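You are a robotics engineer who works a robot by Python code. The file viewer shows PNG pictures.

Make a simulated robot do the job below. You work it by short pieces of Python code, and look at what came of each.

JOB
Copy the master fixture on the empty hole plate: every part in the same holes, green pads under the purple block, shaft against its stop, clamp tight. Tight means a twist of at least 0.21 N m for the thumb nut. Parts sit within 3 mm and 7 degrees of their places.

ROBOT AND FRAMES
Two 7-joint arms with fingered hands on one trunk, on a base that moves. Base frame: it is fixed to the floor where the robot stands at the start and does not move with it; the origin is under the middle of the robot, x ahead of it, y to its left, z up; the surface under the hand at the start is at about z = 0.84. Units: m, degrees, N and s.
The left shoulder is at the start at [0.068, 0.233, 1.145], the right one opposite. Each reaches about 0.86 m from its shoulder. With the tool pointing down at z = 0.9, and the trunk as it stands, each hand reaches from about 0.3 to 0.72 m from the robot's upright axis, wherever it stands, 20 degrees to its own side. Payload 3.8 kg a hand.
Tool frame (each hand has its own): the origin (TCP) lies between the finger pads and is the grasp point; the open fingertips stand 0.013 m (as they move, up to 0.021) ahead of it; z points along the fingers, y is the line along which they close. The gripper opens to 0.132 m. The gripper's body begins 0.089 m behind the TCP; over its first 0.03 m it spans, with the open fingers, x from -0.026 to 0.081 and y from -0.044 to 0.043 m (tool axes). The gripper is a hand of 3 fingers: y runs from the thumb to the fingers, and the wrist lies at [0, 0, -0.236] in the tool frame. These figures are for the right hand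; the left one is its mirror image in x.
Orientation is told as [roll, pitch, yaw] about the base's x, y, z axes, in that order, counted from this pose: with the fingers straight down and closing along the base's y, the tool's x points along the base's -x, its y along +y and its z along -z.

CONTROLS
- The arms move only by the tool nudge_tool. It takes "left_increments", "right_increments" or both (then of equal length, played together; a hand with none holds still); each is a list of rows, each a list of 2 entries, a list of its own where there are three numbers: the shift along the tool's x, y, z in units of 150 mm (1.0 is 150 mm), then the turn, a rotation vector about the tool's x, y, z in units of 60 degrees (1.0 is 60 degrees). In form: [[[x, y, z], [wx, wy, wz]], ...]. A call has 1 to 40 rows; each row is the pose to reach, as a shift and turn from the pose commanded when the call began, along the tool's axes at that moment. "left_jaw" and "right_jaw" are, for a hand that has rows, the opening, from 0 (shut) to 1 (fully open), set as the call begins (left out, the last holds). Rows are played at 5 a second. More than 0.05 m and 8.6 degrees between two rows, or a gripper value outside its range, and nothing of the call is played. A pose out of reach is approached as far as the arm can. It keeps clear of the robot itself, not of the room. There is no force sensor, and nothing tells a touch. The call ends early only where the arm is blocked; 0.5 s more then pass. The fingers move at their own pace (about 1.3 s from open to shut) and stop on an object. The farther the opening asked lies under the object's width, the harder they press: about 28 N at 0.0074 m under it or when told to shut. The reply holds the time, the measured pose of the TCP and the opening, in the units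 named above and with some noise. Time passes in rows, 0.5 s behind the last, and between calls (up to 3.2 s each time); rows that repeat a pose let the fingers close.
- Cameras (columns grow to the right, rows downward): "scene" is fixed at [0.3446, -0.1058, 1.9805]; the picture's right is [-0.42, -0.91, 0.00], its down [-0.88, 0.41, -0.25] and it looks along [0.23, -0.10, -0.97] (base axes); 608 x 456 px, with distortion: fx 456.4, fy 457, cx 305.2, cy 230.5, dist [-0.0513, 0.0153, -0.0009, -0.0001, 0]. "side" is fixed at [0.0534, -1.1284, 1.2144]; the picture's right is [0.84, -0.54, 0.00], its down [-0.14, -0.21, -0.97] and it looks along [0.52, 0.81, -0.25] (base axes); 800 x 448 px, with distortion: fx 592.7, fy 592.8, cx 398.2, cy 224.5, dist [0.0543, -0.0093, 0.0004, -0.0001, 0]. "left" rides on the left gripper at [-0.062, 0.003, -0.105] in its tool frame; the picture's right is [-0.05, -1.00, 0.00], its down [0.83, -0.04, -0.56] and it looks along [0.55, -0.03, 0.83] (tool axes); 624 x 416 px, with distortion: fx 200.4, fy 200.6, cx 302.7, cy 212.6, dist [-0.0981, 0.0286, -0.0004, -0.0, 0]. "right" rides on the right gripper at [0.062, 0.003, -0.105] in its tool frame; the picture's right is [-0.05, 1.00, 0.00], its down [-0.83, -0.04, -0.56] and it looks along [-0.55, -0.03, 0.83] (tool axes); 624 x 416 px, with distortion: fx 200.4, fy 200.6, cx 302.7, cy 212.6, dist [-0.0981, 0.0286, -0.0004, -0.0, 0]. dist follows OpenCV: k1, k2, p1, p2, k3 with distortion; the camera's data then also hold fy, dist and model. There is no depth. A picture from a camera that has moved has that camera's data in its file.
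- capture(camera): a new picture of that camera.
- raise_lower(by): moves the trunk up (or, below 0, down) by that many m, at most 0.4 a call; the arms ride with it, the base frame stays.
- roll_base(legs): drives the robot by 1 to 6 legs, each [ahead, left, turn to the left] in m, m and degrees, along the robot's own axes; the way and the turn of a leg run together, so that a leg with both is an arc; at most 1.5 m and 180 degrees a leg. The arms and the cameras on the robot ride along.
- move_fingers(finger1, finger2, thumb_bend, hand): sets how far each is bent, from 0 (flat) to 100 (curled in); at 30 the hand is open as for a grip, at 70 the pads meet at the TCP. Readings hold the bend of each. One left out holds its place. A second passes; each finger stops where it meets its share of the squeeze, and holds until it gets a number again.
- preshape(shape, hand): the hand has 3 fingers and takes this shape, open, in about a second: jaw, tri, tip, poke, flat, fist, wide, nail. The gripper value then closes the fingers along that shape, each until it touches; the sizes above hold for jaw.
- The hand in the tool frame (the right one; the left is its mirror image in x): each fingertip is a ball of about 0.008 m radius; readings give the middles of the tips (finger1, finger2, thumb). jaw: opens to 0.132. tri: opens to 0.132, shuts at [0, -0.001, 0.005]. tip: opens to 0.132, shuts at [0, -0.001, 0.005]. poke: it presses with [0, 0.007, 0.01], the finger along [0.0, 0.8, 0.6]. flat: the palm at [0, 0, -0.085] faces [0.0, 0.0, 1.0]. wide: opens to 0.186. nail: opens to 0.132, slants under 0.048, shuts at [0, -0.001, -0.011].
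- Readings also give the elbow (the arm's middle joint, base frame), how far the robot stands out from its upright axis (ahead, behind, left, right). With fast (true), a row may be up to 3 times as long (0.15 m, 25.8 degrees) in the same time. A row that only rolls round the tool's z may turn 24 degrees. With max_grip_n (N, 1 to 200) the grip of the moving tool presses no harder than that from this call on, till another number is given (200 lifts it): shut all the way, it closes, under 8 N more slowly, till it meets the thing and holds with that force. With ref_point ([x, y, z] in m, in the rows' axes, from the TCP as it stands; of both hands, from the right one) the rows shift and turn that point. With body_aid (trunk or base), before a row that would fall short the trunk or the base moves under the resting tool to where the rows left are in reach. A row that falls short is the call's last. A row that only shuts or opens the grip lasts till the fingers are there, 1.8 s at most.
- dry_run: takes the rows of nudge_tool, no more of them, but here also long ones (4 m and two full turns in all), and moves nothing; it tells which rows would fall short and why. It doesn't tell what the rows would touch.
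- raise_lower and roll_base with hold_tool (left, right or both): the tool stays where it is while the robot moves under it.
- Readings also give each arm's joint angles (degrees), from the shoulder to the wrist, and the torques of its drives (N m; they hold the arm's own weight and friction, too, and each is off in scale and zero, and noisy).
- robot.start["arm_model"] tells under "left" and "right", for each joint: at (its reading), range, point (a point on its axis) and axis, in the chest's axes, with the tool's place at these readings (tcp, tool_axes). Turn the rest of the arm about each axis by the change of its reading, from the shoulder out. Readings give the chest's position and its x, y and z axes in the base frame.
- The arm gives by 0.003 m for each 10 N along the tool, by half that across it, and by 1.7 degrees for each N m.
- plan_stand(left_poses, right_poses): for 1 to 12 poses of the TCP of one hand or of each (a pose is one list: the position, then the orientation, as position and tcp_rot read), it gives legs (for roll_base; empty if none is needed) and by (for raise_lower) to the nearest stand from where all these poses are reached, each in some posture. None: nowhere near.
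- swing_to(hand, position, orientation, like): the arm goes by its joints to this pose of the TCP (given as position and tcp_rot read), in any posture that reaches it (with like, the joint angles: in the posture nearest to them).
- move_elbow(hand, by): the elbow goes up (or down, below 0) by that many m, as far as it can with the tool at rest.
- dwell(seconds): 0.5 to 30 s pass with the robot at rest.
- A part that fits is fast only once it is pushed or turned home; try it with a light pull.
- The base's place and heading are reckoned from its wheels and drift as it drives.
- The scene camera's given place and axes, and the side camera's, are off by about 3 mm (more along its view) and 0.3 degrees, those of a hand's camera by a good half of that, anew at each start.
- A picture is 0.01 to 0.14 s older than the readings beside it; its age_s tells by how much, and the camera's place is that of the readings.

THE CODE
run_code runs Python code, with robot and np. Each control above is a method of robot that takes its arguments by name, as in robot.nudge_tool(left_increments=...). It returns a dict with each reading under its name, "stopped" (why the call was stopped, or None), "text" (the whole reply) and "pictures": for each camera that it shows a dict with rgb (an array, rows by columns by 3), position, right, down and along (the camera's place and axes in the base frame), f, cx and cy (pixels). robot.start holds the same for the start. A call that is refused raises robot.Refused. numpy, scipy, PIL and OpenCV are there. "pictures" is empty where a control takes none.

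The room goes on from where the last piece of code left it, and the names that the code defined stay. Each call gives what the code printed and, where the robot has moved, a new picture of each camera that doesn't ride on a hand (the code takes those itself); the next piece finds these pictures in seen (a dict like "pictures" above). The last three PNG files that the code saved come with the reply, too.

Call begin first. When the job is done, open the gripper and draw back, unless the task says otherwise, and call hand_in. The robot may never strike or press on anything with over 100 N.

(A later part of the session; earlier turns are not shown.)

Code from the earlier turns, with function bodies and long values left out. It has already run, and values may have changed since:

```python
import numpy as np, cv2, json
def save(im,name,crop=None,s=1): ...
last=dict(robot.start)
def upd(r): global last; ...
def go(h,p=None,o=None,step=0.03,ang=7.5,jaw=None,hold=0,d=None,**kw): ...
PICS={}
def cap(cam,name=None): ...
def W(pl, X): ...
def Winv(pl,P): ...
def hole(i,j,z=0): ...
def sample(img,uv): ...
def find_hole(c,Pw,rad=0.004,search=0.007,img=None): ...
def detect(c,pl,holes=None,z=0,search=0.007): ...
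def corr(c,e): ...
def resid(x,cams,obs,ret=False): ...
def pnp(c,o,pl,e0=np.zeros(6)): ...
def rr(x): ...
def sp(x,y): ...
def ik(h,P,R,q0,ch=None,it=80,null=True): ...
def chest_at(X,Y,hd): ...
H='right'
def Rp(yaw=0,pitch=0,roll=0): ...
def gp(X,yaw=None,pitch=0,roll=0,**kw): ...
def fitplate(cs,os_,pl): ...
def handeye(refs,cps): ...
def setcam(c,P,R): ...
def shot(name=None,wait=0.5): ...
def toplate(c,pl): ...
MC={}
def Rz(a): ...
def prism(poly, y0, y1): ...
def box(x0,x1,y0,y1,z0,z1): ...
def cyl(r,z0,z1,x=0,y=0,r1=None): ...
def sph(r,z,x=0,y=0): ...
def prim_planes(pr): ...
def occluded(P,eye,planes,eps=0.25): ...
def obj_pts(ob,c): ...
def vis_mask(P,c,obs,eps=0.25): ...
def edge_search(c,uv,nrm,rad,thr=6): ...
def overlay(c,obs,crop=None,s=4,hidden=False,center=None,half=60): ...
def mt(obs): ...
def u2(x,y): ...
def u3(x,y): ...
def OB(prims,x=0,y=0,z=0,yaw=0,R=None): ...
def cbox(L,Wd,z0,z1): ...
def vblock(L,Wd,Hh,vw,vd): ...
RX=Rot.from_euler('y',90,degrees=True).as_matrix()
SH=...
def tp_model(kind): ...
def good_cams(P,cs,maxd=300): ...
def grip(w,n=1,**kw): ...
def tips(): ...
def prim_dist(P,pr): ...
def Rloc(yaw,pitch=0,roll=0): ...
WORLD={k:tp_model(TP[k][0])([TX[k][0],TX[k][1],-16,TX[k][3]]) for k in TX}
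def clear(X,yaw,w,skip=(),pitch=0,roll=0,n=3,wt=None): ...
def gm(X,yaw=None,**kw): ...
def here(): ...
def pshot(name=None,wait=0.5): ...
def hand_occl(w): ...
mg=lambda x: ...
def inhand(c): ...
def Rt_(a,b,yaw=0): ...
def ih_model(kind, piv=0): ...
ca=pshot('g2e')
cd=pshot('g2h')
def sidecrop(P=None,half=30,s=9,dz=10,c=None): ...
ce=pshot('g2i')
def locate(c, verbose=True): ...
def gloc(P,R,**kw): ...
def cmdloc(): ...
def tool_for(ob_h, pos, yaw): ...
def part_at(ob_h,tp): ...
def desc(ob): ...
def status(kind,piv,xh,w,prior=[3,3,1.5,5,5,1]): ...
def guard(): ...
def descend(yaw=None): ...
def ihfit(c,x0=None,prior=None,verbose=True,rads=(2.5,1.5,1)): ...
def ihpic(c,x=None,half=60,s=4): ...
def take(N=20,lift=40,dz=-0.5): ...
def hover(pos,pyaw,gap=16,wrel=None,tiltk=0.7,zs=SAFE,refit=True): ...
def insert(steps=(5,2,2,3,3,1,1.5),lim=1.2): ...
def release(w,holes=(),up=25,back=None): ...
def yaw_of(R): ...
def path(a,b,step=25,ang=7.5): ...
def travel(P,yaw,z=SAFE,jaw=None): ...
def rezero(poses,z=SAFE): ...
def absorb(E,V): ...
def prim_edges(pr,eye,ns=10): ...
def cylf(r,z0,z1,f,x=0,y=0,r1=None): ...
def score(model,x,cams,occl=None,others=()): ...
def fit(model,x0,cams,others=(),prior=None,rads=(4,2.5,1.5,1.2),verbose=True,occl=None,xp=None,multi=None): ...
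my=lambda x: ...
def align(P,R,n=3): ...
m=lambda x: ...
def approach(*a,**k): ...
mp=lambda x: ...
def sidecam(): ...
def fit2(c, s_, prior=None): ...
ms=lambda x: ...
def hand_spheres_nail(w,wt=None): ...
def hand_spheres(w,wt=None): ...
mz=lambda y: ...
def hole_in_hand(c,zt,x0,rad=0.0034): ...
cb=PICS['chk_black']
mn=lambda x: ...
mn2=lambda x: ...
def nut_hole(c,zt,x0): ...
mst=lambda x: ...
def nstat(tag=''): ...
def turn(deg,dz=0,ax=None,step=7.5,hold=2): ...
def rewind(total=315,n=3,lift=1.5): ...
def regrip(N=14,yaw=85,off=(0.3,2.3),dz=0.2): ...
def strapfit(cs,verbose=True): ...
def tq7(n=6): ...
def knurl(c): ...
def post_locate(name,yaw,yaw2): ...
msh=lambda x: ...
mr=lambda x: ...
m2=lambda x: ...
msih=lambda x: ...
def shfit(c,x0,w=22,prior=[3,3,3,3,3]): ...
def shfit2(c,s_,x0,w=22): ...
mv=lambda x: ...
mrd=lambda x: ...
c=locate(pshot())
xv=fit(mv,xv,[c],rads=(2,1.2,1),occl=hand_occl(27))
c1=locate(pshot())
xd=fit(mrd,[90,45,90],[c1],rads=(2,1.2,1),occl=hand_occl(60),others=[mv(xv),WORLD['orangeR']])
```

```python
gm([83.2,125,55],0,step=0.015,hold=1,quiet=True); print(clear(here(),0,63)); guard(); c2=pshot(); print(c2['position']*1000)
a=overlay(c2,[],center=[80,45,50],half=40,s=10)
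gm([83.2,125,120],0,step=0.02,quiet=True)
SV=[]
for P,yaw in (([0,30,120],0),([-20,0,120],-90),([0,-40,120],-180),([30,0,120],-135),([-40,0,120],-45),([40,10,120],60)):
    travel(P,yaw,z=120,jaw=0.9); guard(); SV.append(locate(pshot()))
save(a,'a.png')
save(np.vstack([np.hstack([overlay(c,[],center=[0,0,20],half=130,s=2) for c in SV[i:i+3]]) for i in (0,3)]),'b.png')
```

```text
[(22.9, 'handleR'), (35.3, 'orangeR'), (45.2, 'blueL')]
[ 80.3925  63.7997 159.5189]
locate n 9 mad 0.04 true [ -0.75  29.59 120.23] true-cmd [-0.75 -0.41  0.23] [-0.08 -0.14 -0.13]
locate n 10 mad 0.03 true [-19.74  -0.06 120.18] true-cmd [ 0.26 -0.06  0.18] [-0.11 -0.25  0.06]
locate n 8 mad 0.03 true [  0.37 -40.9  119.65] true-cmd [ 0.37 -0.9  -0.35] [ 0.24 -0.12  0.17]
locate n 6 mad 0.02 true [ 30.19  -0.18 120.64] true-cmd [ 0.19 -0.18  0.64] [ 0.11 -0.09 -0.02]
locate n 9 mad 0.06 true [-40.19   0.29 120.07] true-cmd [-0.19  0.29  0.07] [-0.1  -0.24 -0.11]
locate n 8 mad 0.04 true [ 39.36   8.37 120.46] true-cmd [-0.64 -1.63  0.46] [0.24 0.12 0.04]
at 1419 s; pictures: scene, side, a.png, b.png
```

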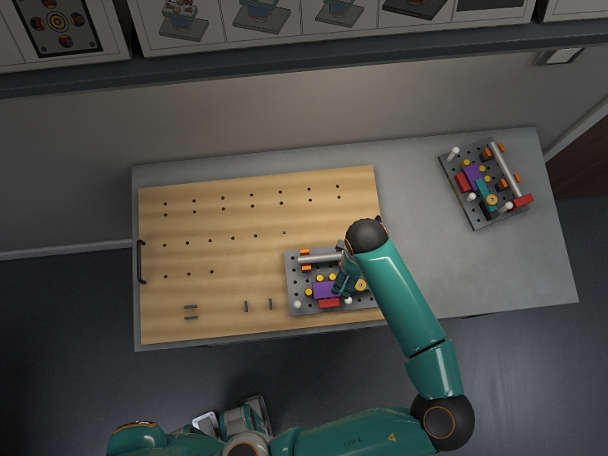

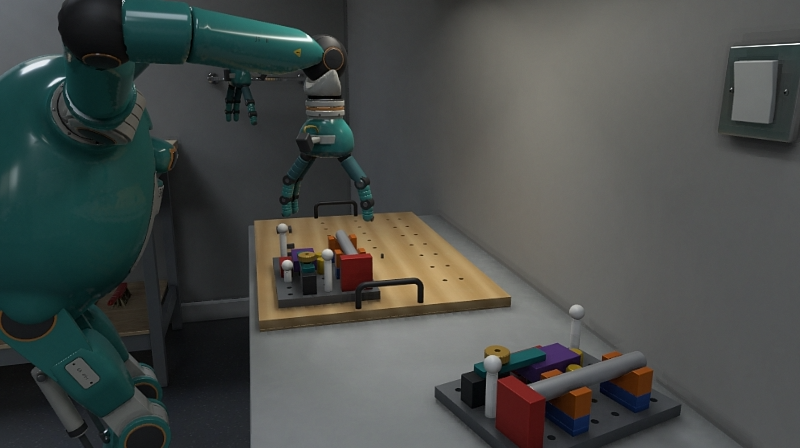

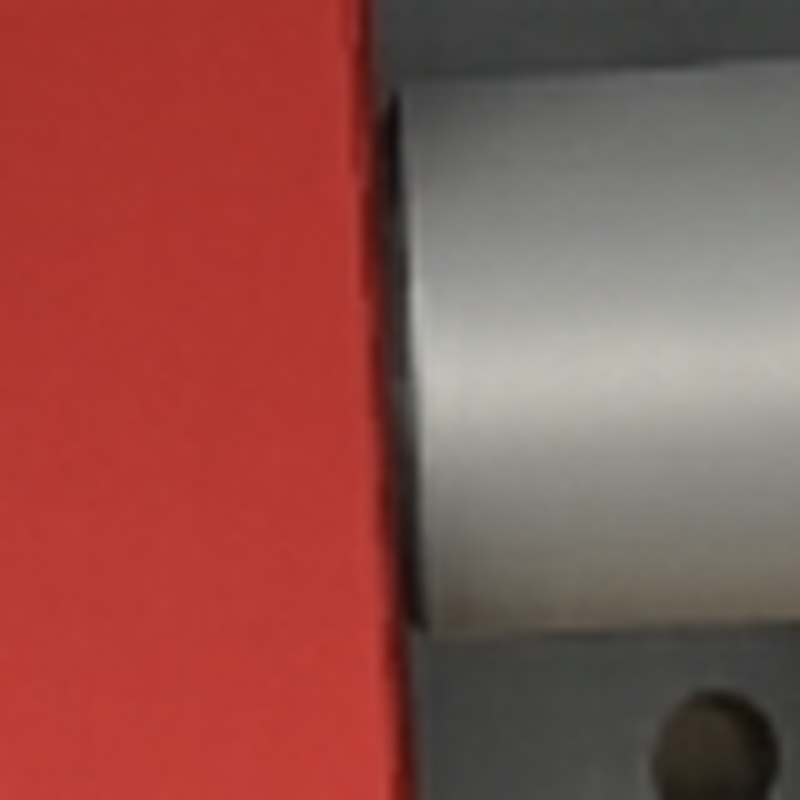

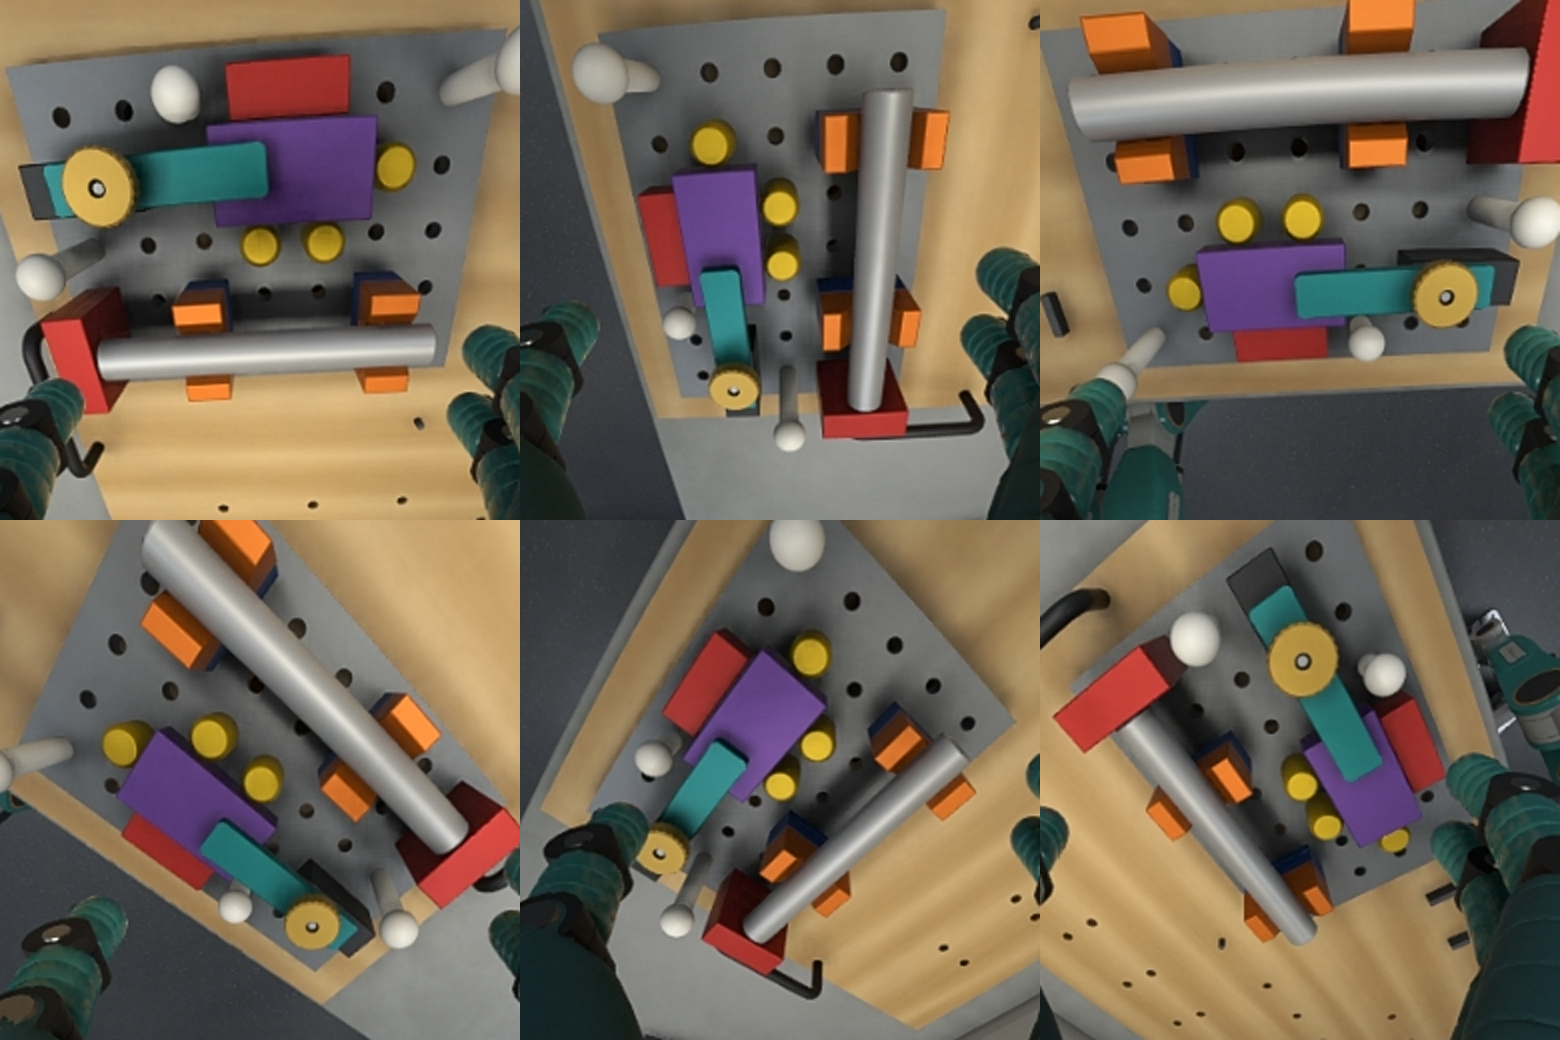

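```python
print(type(MC), list(MC.keys()) if isinstance(MC,dict) else len(MC))
MCs=[MC[k] for k in MC] if isinstance(MC,dict) else list(MC)
parts={'redlow':('redlow',[-15,-60,0,0]),'y1':('yellow',[0,0,0]),'y2':('yellow',[-30,0,0]),'y3':('yellow',[-60,-30,0]),'purple':('purple',[-15,-30,12,0]),
'sh':('short',[30,-60,0]),'black':('black',[75,-30,0,0]),'blueR':('blue',[-60,45,0,90]),'blueL':('blue',[30,45,0,90]),'orangeL':('orange',[-60,45,20,90]),'orangeR':('orange',[30,45,20,90]),
'redtall':('redtall',[90,45,0,90]),'tA':('tall',[90,0,0]),'tB':('tall',[-90,-60,0]),'nut':('nut',[60,-30,40]),'strap':('strap',None),'shaft':(None,[0.5,45,44.1,0])}
sy=np.degrees(np.arctan2(WORLD['strap'][2][1,0],WORLD['strap'][2][0,0])); parts['strap']=('strap',[*WORLD['strap'][1],sy])
def mod(k):
    kind=parts[k][0]
    return (lambda x:OB([cyl(9.85,-79.7,79.7)],x[0],x[1],x[2],R=Rz(x[3])@RX)) if kind is None else (lambda x:OB(SH[kind],*x))
ALL={k:mod(k)(np.array(parts[k][1],float)) for k in parts}
RES={}
for k in parts:
    oth=[v for n,v in ALL.items() if n!=k]; x0=np.array(parts[k][1],float); r=[]
    for cams,w in ((SV,119),(MCs,132)):
        try: r.append(fit(mod(k),x0,cams,others=oth,rads=(2,1.2,1),occl=hand_occl(w),verbose=False,prior=[5]*len(x0)))
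        except Exception as e: r.append(x0*np.nan); print(k,e)
    RES[k]=r; print('%-8s'%k,'mine',r[0].round(1),'master',r[1].round(1),'diff',(r[0]-r[1]).round(1))
```

```text
<class 'dict'> ['m1', 'm2', 'm3', 'm4', 'm5', 'm6']
redlow 'tp'
redlow   mine [-14.7 -60.    0.    0.3] master [nan nan nan nan] diff [nan nan nan nan]
y1 'tp'
y1       mine [ 0.2  0.3 -0.1] master [nan nan nan] diff [nan nan nan]
y2 'tp'
y2       mine [-30.    0.4  -0.3] master [nan nan nan] diff [nan nan nan]
y3 'tp'
y3       mine [-60.  -29.8   0.1] master [nan nan nan] diff [nan nan nan]
purple 'tp'
purple   mine [-15.2 -29.2  11.7  -0.2] master [nan nan nan nan] diff [nan nan nan nan]
sh 'tp'
sh       mine [ 30.2 -59.9   0.5] master [nan nan nan] diff [nan nan nan]
black 'tp'
black    mine [ 75.5 -29.9  -0.   -1.1] master [nan nan nan nan] diff [nan nan nan nan]
blueR 'tp'
blueR    mine [-59.9  44.9  -0.7  89.2] master [nan nan nan nan] diff [nan nan nan nan]
blueL 'tp'
blueL    mine [30.1 44.9 -1.  90.3] master [nan nan nan nan] diff [nan nan nan nan]
orangeL 'tp'
orangeL  mine [-59.9  45.3  19.8  90.2] master [nan nan nan nan] diff [nan nan nan nan]
orangeR 'tp'
orangeR  mine [30.5 45.2 19.9 89.8] master [nan nan nan nan] diff [nan nan nan nan]
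redtall 'tp'
redtall  mine [90.5 44.6  0.6 89.9] master [nan nan nan nan] diff [nan nan nan nan]
tA 'tp'
tA       mine [89.7 -0.1  0.1] master [nan nan nan] diff [nan nan nan]
tB 'tp'
tB       mine [-90.3 -59.7  -0.3] master [nan nan nan] diff [nan nan nan]
nut 'tp'
nut      mine [ 60.3 -29.7  39.1] master [nan nan nan] diff [nan nan nan]
strap 'tp'
strap    mine [ 61.  -31.   31.8   0.2] master [nan nan nan nan] diff [nan nan nan nan]
shaft 'tp'
shaft    mine [ 1.3 45.2 44.  -0. ] master [nan nan nan nan] diff [nan nan nan nan]
at 1419 s; pictures: none, as the robot has not moved
```

```python
for k in parts:
    oth=[v for n,v in ALL.items() if n!=k]; x0=np.array(parts[k][1],float)
    r=fit(mod(k),x0,MCs,others=oth,rads=(2,1.2,1),verbose=False,prior=[5]*len(x0)); RES[k][1]=r
    print('%-8s'%k,'mine',RES[k][0].round(1),'master',r.round(1),'diff',(RES[k][0]-r).round(1))
MINE=[mod(k)(RES[k][0]) for k in parts]
save(np.vstack([np.hstack([overlay(c,MINE,center=[0,0,20],half=130,s=2) for c in MCs[i:i+3]]) for i in (0,3)]),'a.png')
```

```text
redlow   mine [-14.7 -60.    0.    0.3] master [-15.1 -60.    0.1  -0.2] diff [ 0.4 -0.1 -0.1  0.5]
y1       mine [ 0.2  0.3 -0.1] master [ 0.3 -0.2  0.8] diff [-0.   0.5 -0.9]
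y2       mine [-30.    0.4  -0.3] master [-29.8  -0.2   0.6] diff [-0.2  0.6 -1. ]
y3       mine [-60.  -29.8   0.1] master [-59.9 -30.3   0.6] diff [-0.1  0.5 -0.5]
purple   mine [-15.2 -29.2  11.7  -0.2] master [-15.2 -30.1  12.    0.1] diff [-0.   0.8 -0.3 -0.3]
sh       mine [ 30.2 -59.9   0.5] master [ 29.9 -60.    0.7] diff [ 0.2  0.1 -0.2]
black    mine [ 75.5 -29.9  -0.   -1.1] master [ 74.8 -30.2   0.9   0.1] diff [ 0.7  0.3 -0.9 -1.2]
blueR    mine [-59.9  44.9  -0.7  89.2] master [-59.9  44.9   0.3  89.9] diff [ 0.  -0.  -1.  -0.7]
blueL    mine [30.1 44.9 -1.  90.3] master [30.1 44.8  0.4 89.9] diff [ 0.   0.  -1.4  0.4]
orangeL  mine [-59.9  45.3  19.8  90.2] master [-59.9  45.1  20.   90. ] diff [ 0.   0.2 -0.3  0.2]
orangeR  mine [30.5 45.2 19.9 89.8] master [30.  44.9 20.1 90.2] diff [ 0.4  0.3 -0.2 -0.4]
redtall  mine [90.5 44.6  0.6 89.9] master [90.2 44.9  0.3 90.2] diff [ 0.4 -0.3  0.4 -0.3]
tA       mine [89.7 -0.1  0.1] master [90.  -0.   0.1] diff [-0.3 -0.1 -0.1]
tB       mine [-90.3 -59.7  -0.3] master [-90.1 -60.1   0.3] diff [-0.2  0.4 -0.6]
nut      mine [ 60.3 -29.7  39.1] master [ 59.9 -30.1  40.1] diff [ 0.4  0.4 -0.9]
strap    mine [ 61.  -31.   31.8   0.2] master [ 60.8 -30.8  32.7  -1. ] diff [ 0.2 -0.2 -0.9  1.1]
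shaft    mine [ 1.3 45.2 44.  -0. ] master [-0.8 45.8 43.6  0.1] diff [ 2.2 -0.6  0.4 -0.1]
at 1419 s; pictures: a.png
```

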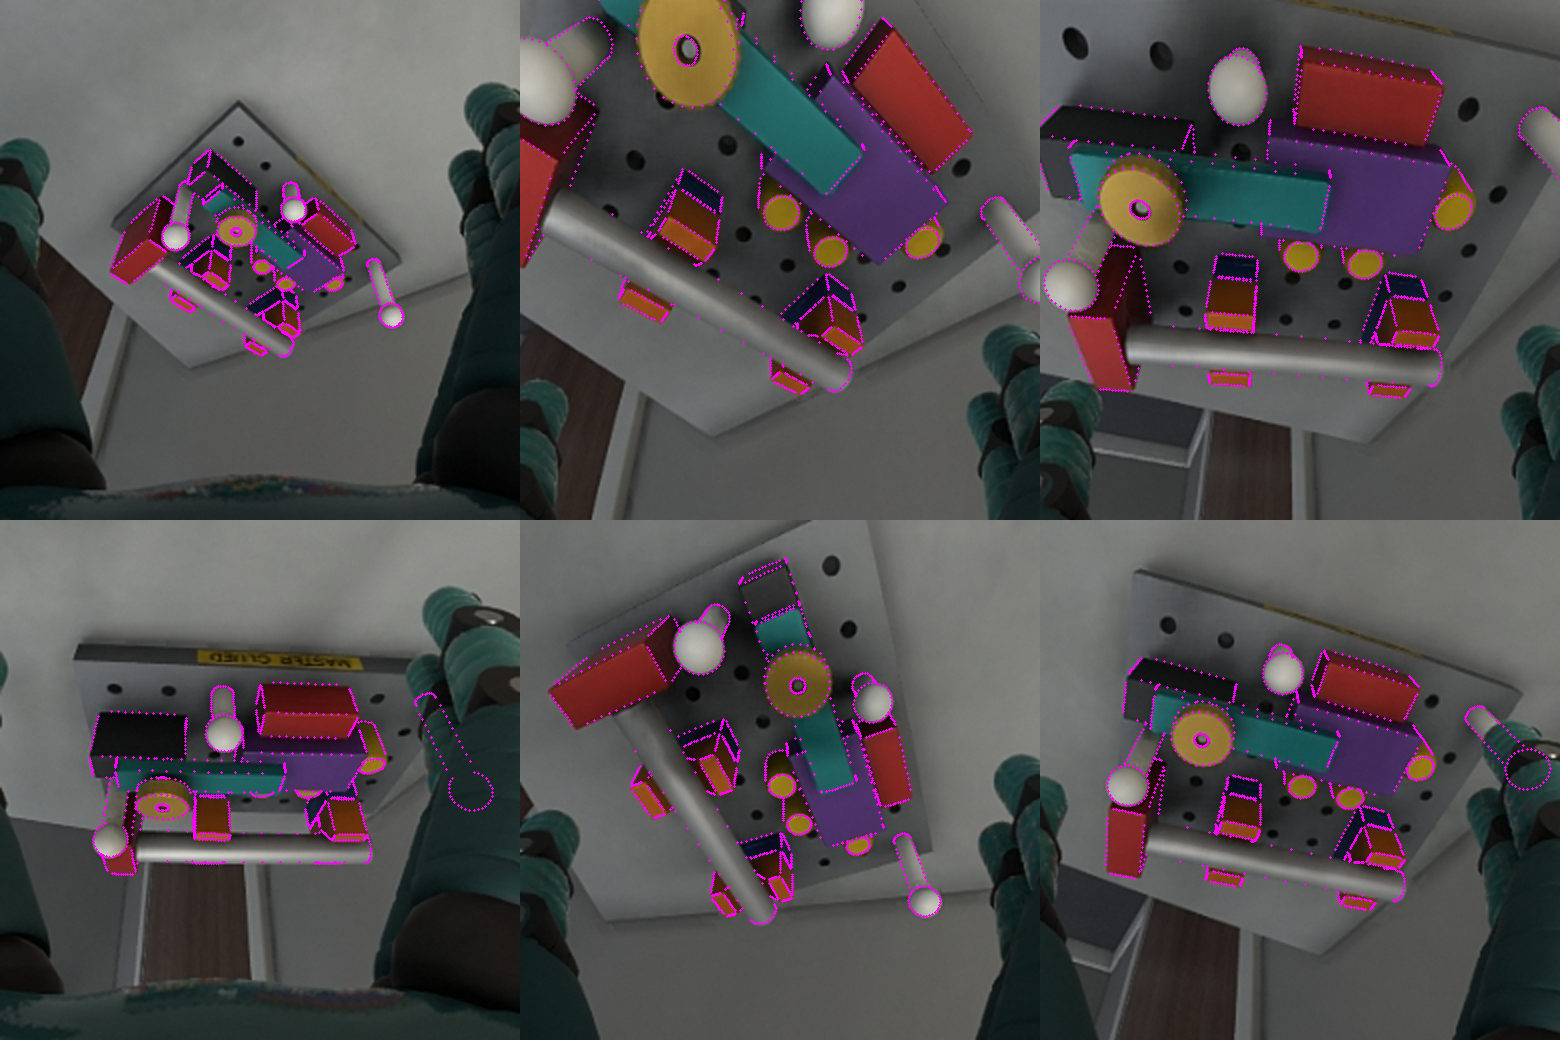

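```python
me=lambda x:OB([cyl(9.85,x[0],x[1])],0,x[2],44.1,R=RX)
oth=[v for n,v in ALL.items() if n!='shaft']
for nm,cams,oc in (('mine',SV,hand_occl(119)),('master',MCs,None)):
    for x0 in ([-80,80,45],[-78.5,80.5,45]):
        x=fit(me,x0,cams,others=oth,rads=(2,1.2,1),occl=oc,prior=[3,3,1],verbose=False); print(nm,x.round(2),'len',(x[1]-x[0]).round(2))
    for c in cams:
        try: print('   ',fit(me,x,[c],others=oth,rads=(1.5,1),occl=oc,prior=[3,3,1],verbose=False).round(2))
        except Exception as e: print(e)
    m6=lambda x:(SH['redtall'],np.array([x[0],x[1],0]),Rt_(0,x[3],x[2]))
    print('stop',fit(m6,[90,45,90,0],cams,others=[v for n,v in ALL.items() if n!='redtall'],rads=(2,1.2,1),occl=oc,prior=[2,2,3,3],verbose=False).round(2))
sh_=[ALL['shaft'],ALL['redtall']]
save(np.vstack([np.hstack([overlay(c,sh_,center=[X,45,44],half=20,s=8) for c in cs]) for cs in ([SV[0],SV[1],SV[2],SV[4]],[MCs[1],MCs[2],MCs[3],MCs[5]]) for X in (-79,80)]),'a.png')
```

```text
mine [-78.34  79.66  45.17] len 158.0
mine [-78.34  79.66  45.17] len 158.0
    [-78.22  79.53  45.09]
    [-78.56  79.69  45.4 ]
    [-78.11  79.82  45.13]
    [-78.21  79.94  45.12]
    [-78.39  79.48  45.32]
    [-79.1   79.44  45.18]
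stop [90.28 44.72 89.95  0.67]
master [-79.81  78.69  45.32] len 158.5
master [-79.81  78.69  45.32] len 158.5
    [-79.87  79.45  45.17]
    [-80.12  78.62  45.53]
    [-79.7   78.87  45.3 ]
    [-79.81  78.75  45.9 ]
    [-79.85  78.55  45.25]
    [-79.77  78.78  45.15]
stop [89.98 45.05 90.13  0.32]
at 1419 s; pictures: a.png
```

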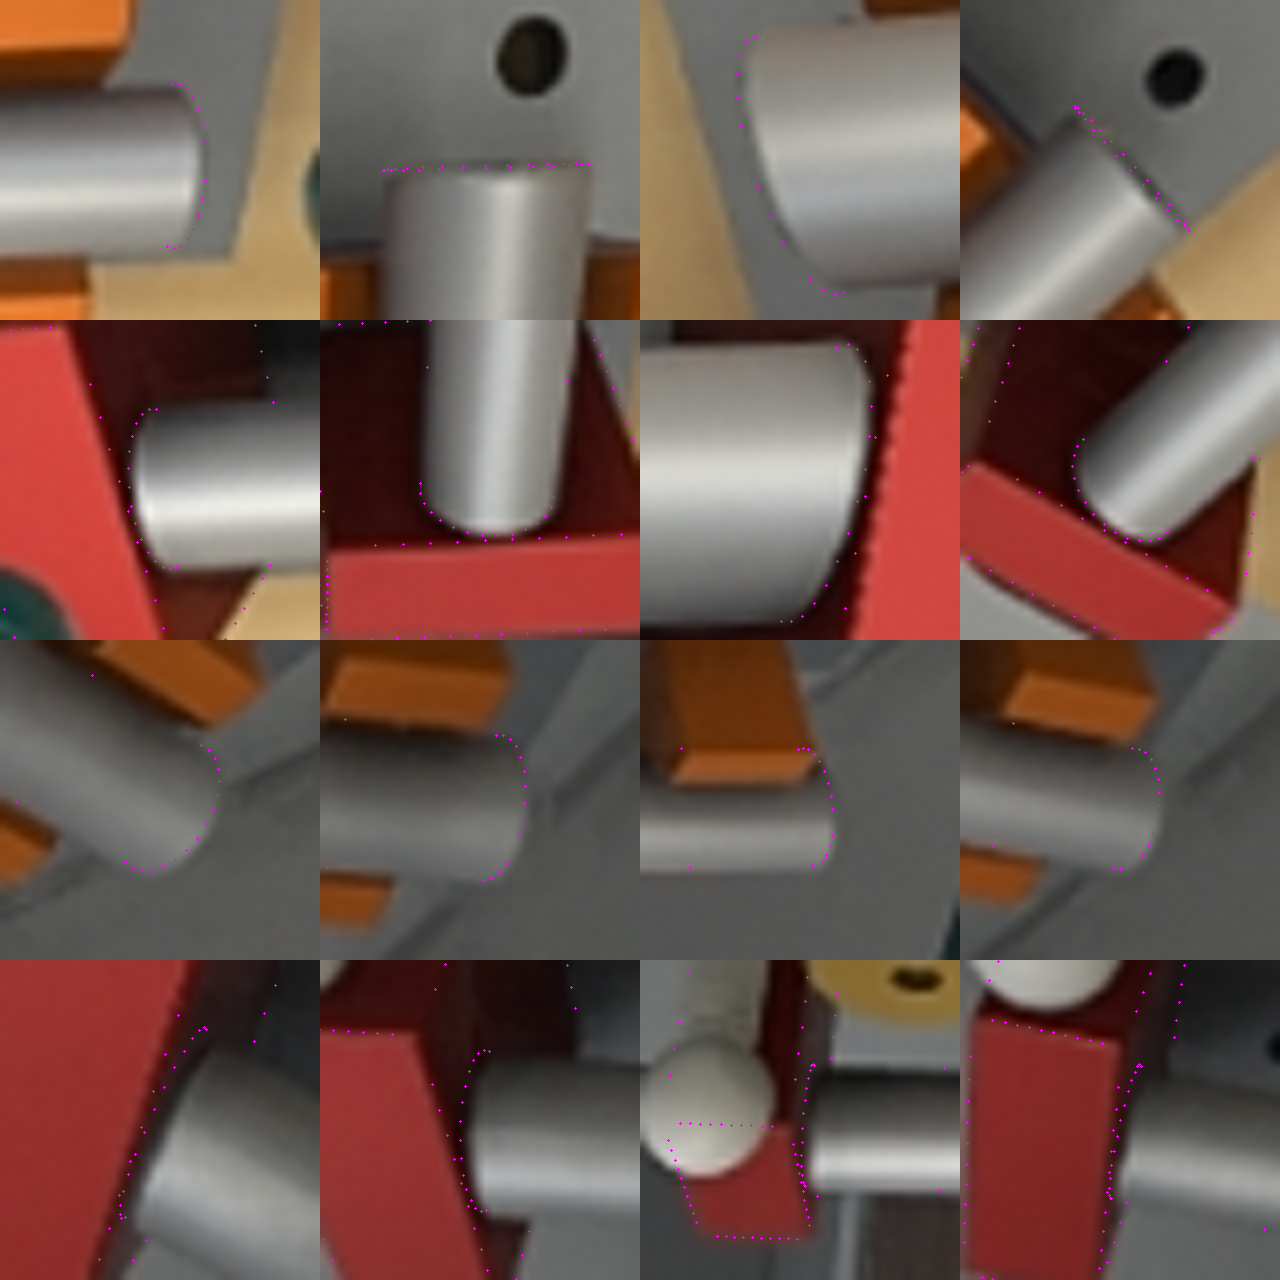

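```python
c0_=PICS['chk_tA']; P0,R0=c0_['tpc']; y0=yaw_of(R0); print(P0,y0,clear(P0+[0,0,3],y0,43))
travel(P0+[0,0,3],R0,z=120,jaw=40/132); guard(); cn=locate(pshot())
def phase(c,N):
    th,v=knurl(c); z=np.sum(v*np.exp(-1j*N*th)); return np.degrees(np.angle(z))/N,abs(z)
th,v=knurl(cn); Ns=np.arange(12,50); A=[abs(np.sum(v*np.exp(-1j*N*th))) for N in Ns]; N=Ns[np.argmax(A)]; print('N',N)
for nm,c in (('chk_tA',c0_),('now',cn),('ca',ca),('cb',cb),('cd',cd),('ce',ce)):
    try: print(nm,np.round(c['tp'][0],1),[np.round(phase(c,n),2) for n in (N,)])
    except Exception as e: print(nm,e)
save(np.hstack([overlay(c,[],center=[60,-30,54],half=36,s=9) for c in (c0_,cn)]),'a.png')
```

```text
[91.2896 -3.4271 86.672 ] -69.7794927236443 [(20.6, 'tA'), (23.0, 'redtall'), (27.7, 'shaft')]
locate n 6 mad 0.03 true [91.77 -3.58 89.75] true-cmd [ 0.48 -0.15  0.08] [-0.02  0.1   0.1 ]
N 24
chk_tA [91.8 -3.8 86. ] [array([ -4.31, 330.38])]
now [91.8 -3.6 89.7] [array([ -4.35, 333.81])]
ca need at least one array to concatenate
cb [ 75.5 -29.6  61.4] [array([-1.65, 10.26])]
cd need at least one array to concatenate
ce [260. -60.  60.] [array([-6.48, 41.45])]
at 1426 s; pictures: scene, side, a.png
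```

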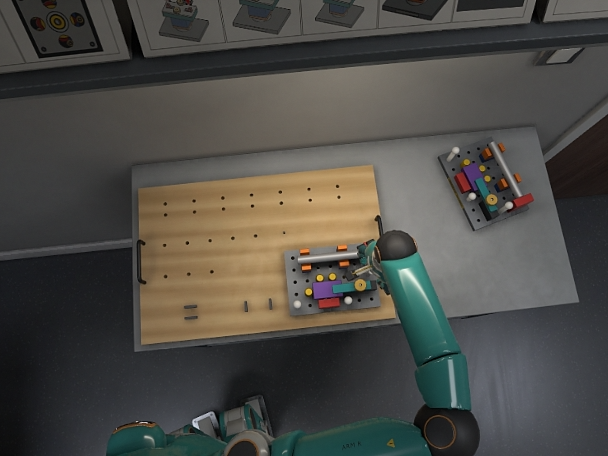

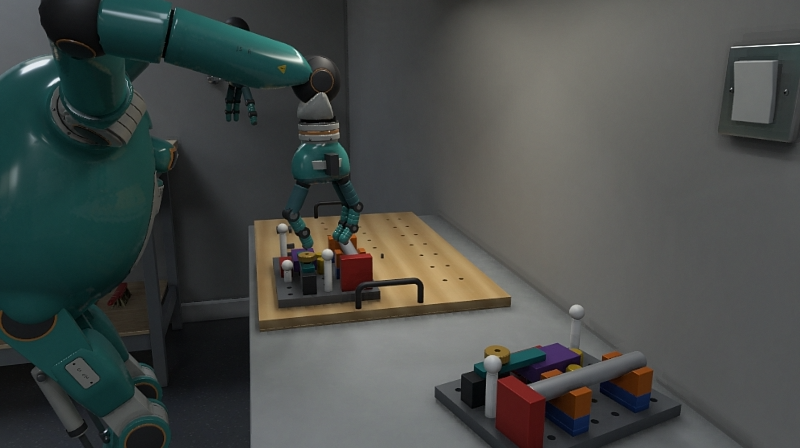

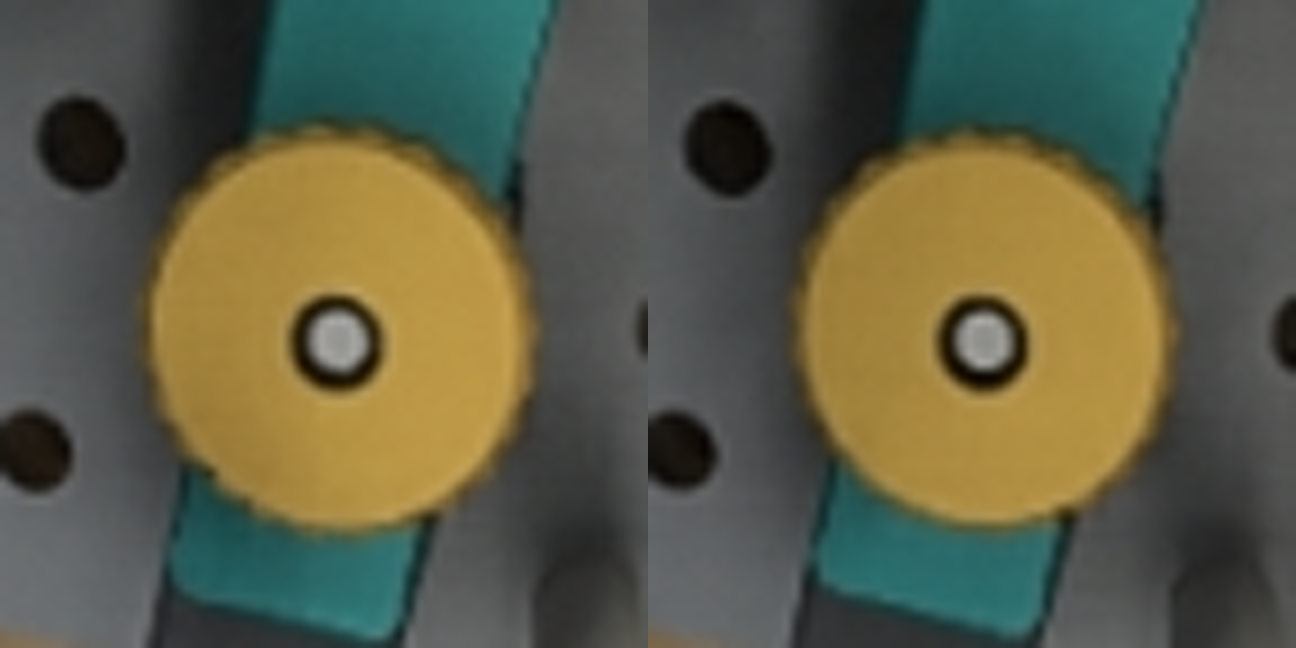

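```python
h=here().copy(); gm([h[0],h[1],170],y0,step=0.015,quiet=True); guard()
travel([260,-130,220],-45,z=170,jaw=1.0); guard(); upd(robot.dwell(seconds=3))
print(here(),last[H+'_opening'],last['left_opening'],last['left_position'])
sc=cap('scene'); sd=cap('side')
a=cv2.resize(sc['rgb'][115:355,130:570],None,fx=3,fy=3,interpolation=cv2.INTER_CUBIC)
b=cv2.resize(sd['rgb'][208:448,250:690],None,fx=3,fy=3,interpolation=cv2.INTER_CUBIC)
save(np.vstack([a,b]),'a.png')
```

```text
[ 260. -130.  220.] 0.131 0.1317 [0.6145, 0.558, 1.0791]
at 1434 s; pictures: scene, side, a.png
```

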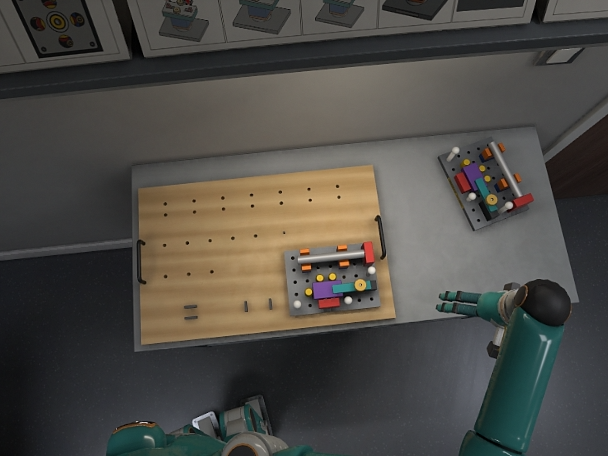

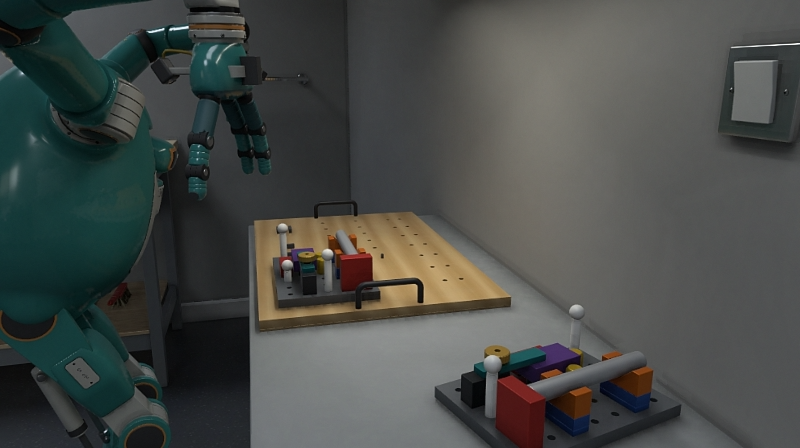

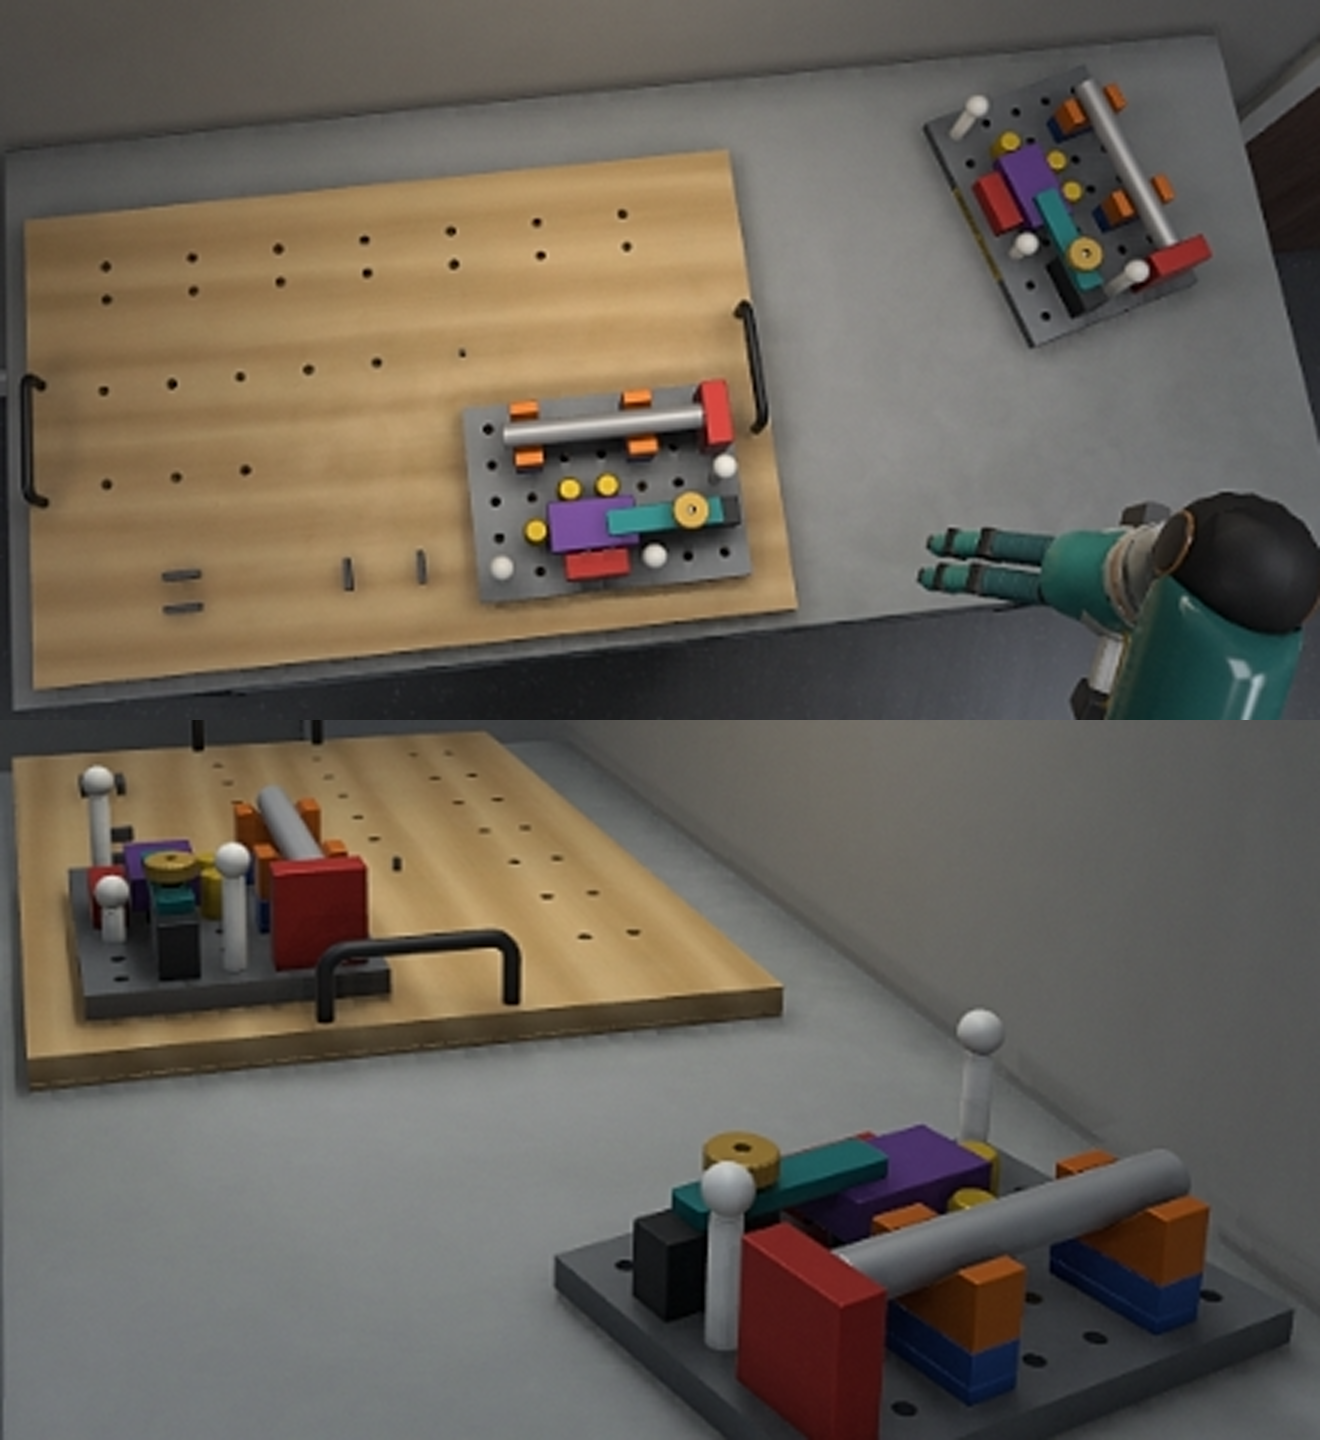

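Request:
hand_in()

```text
Handed in.
```

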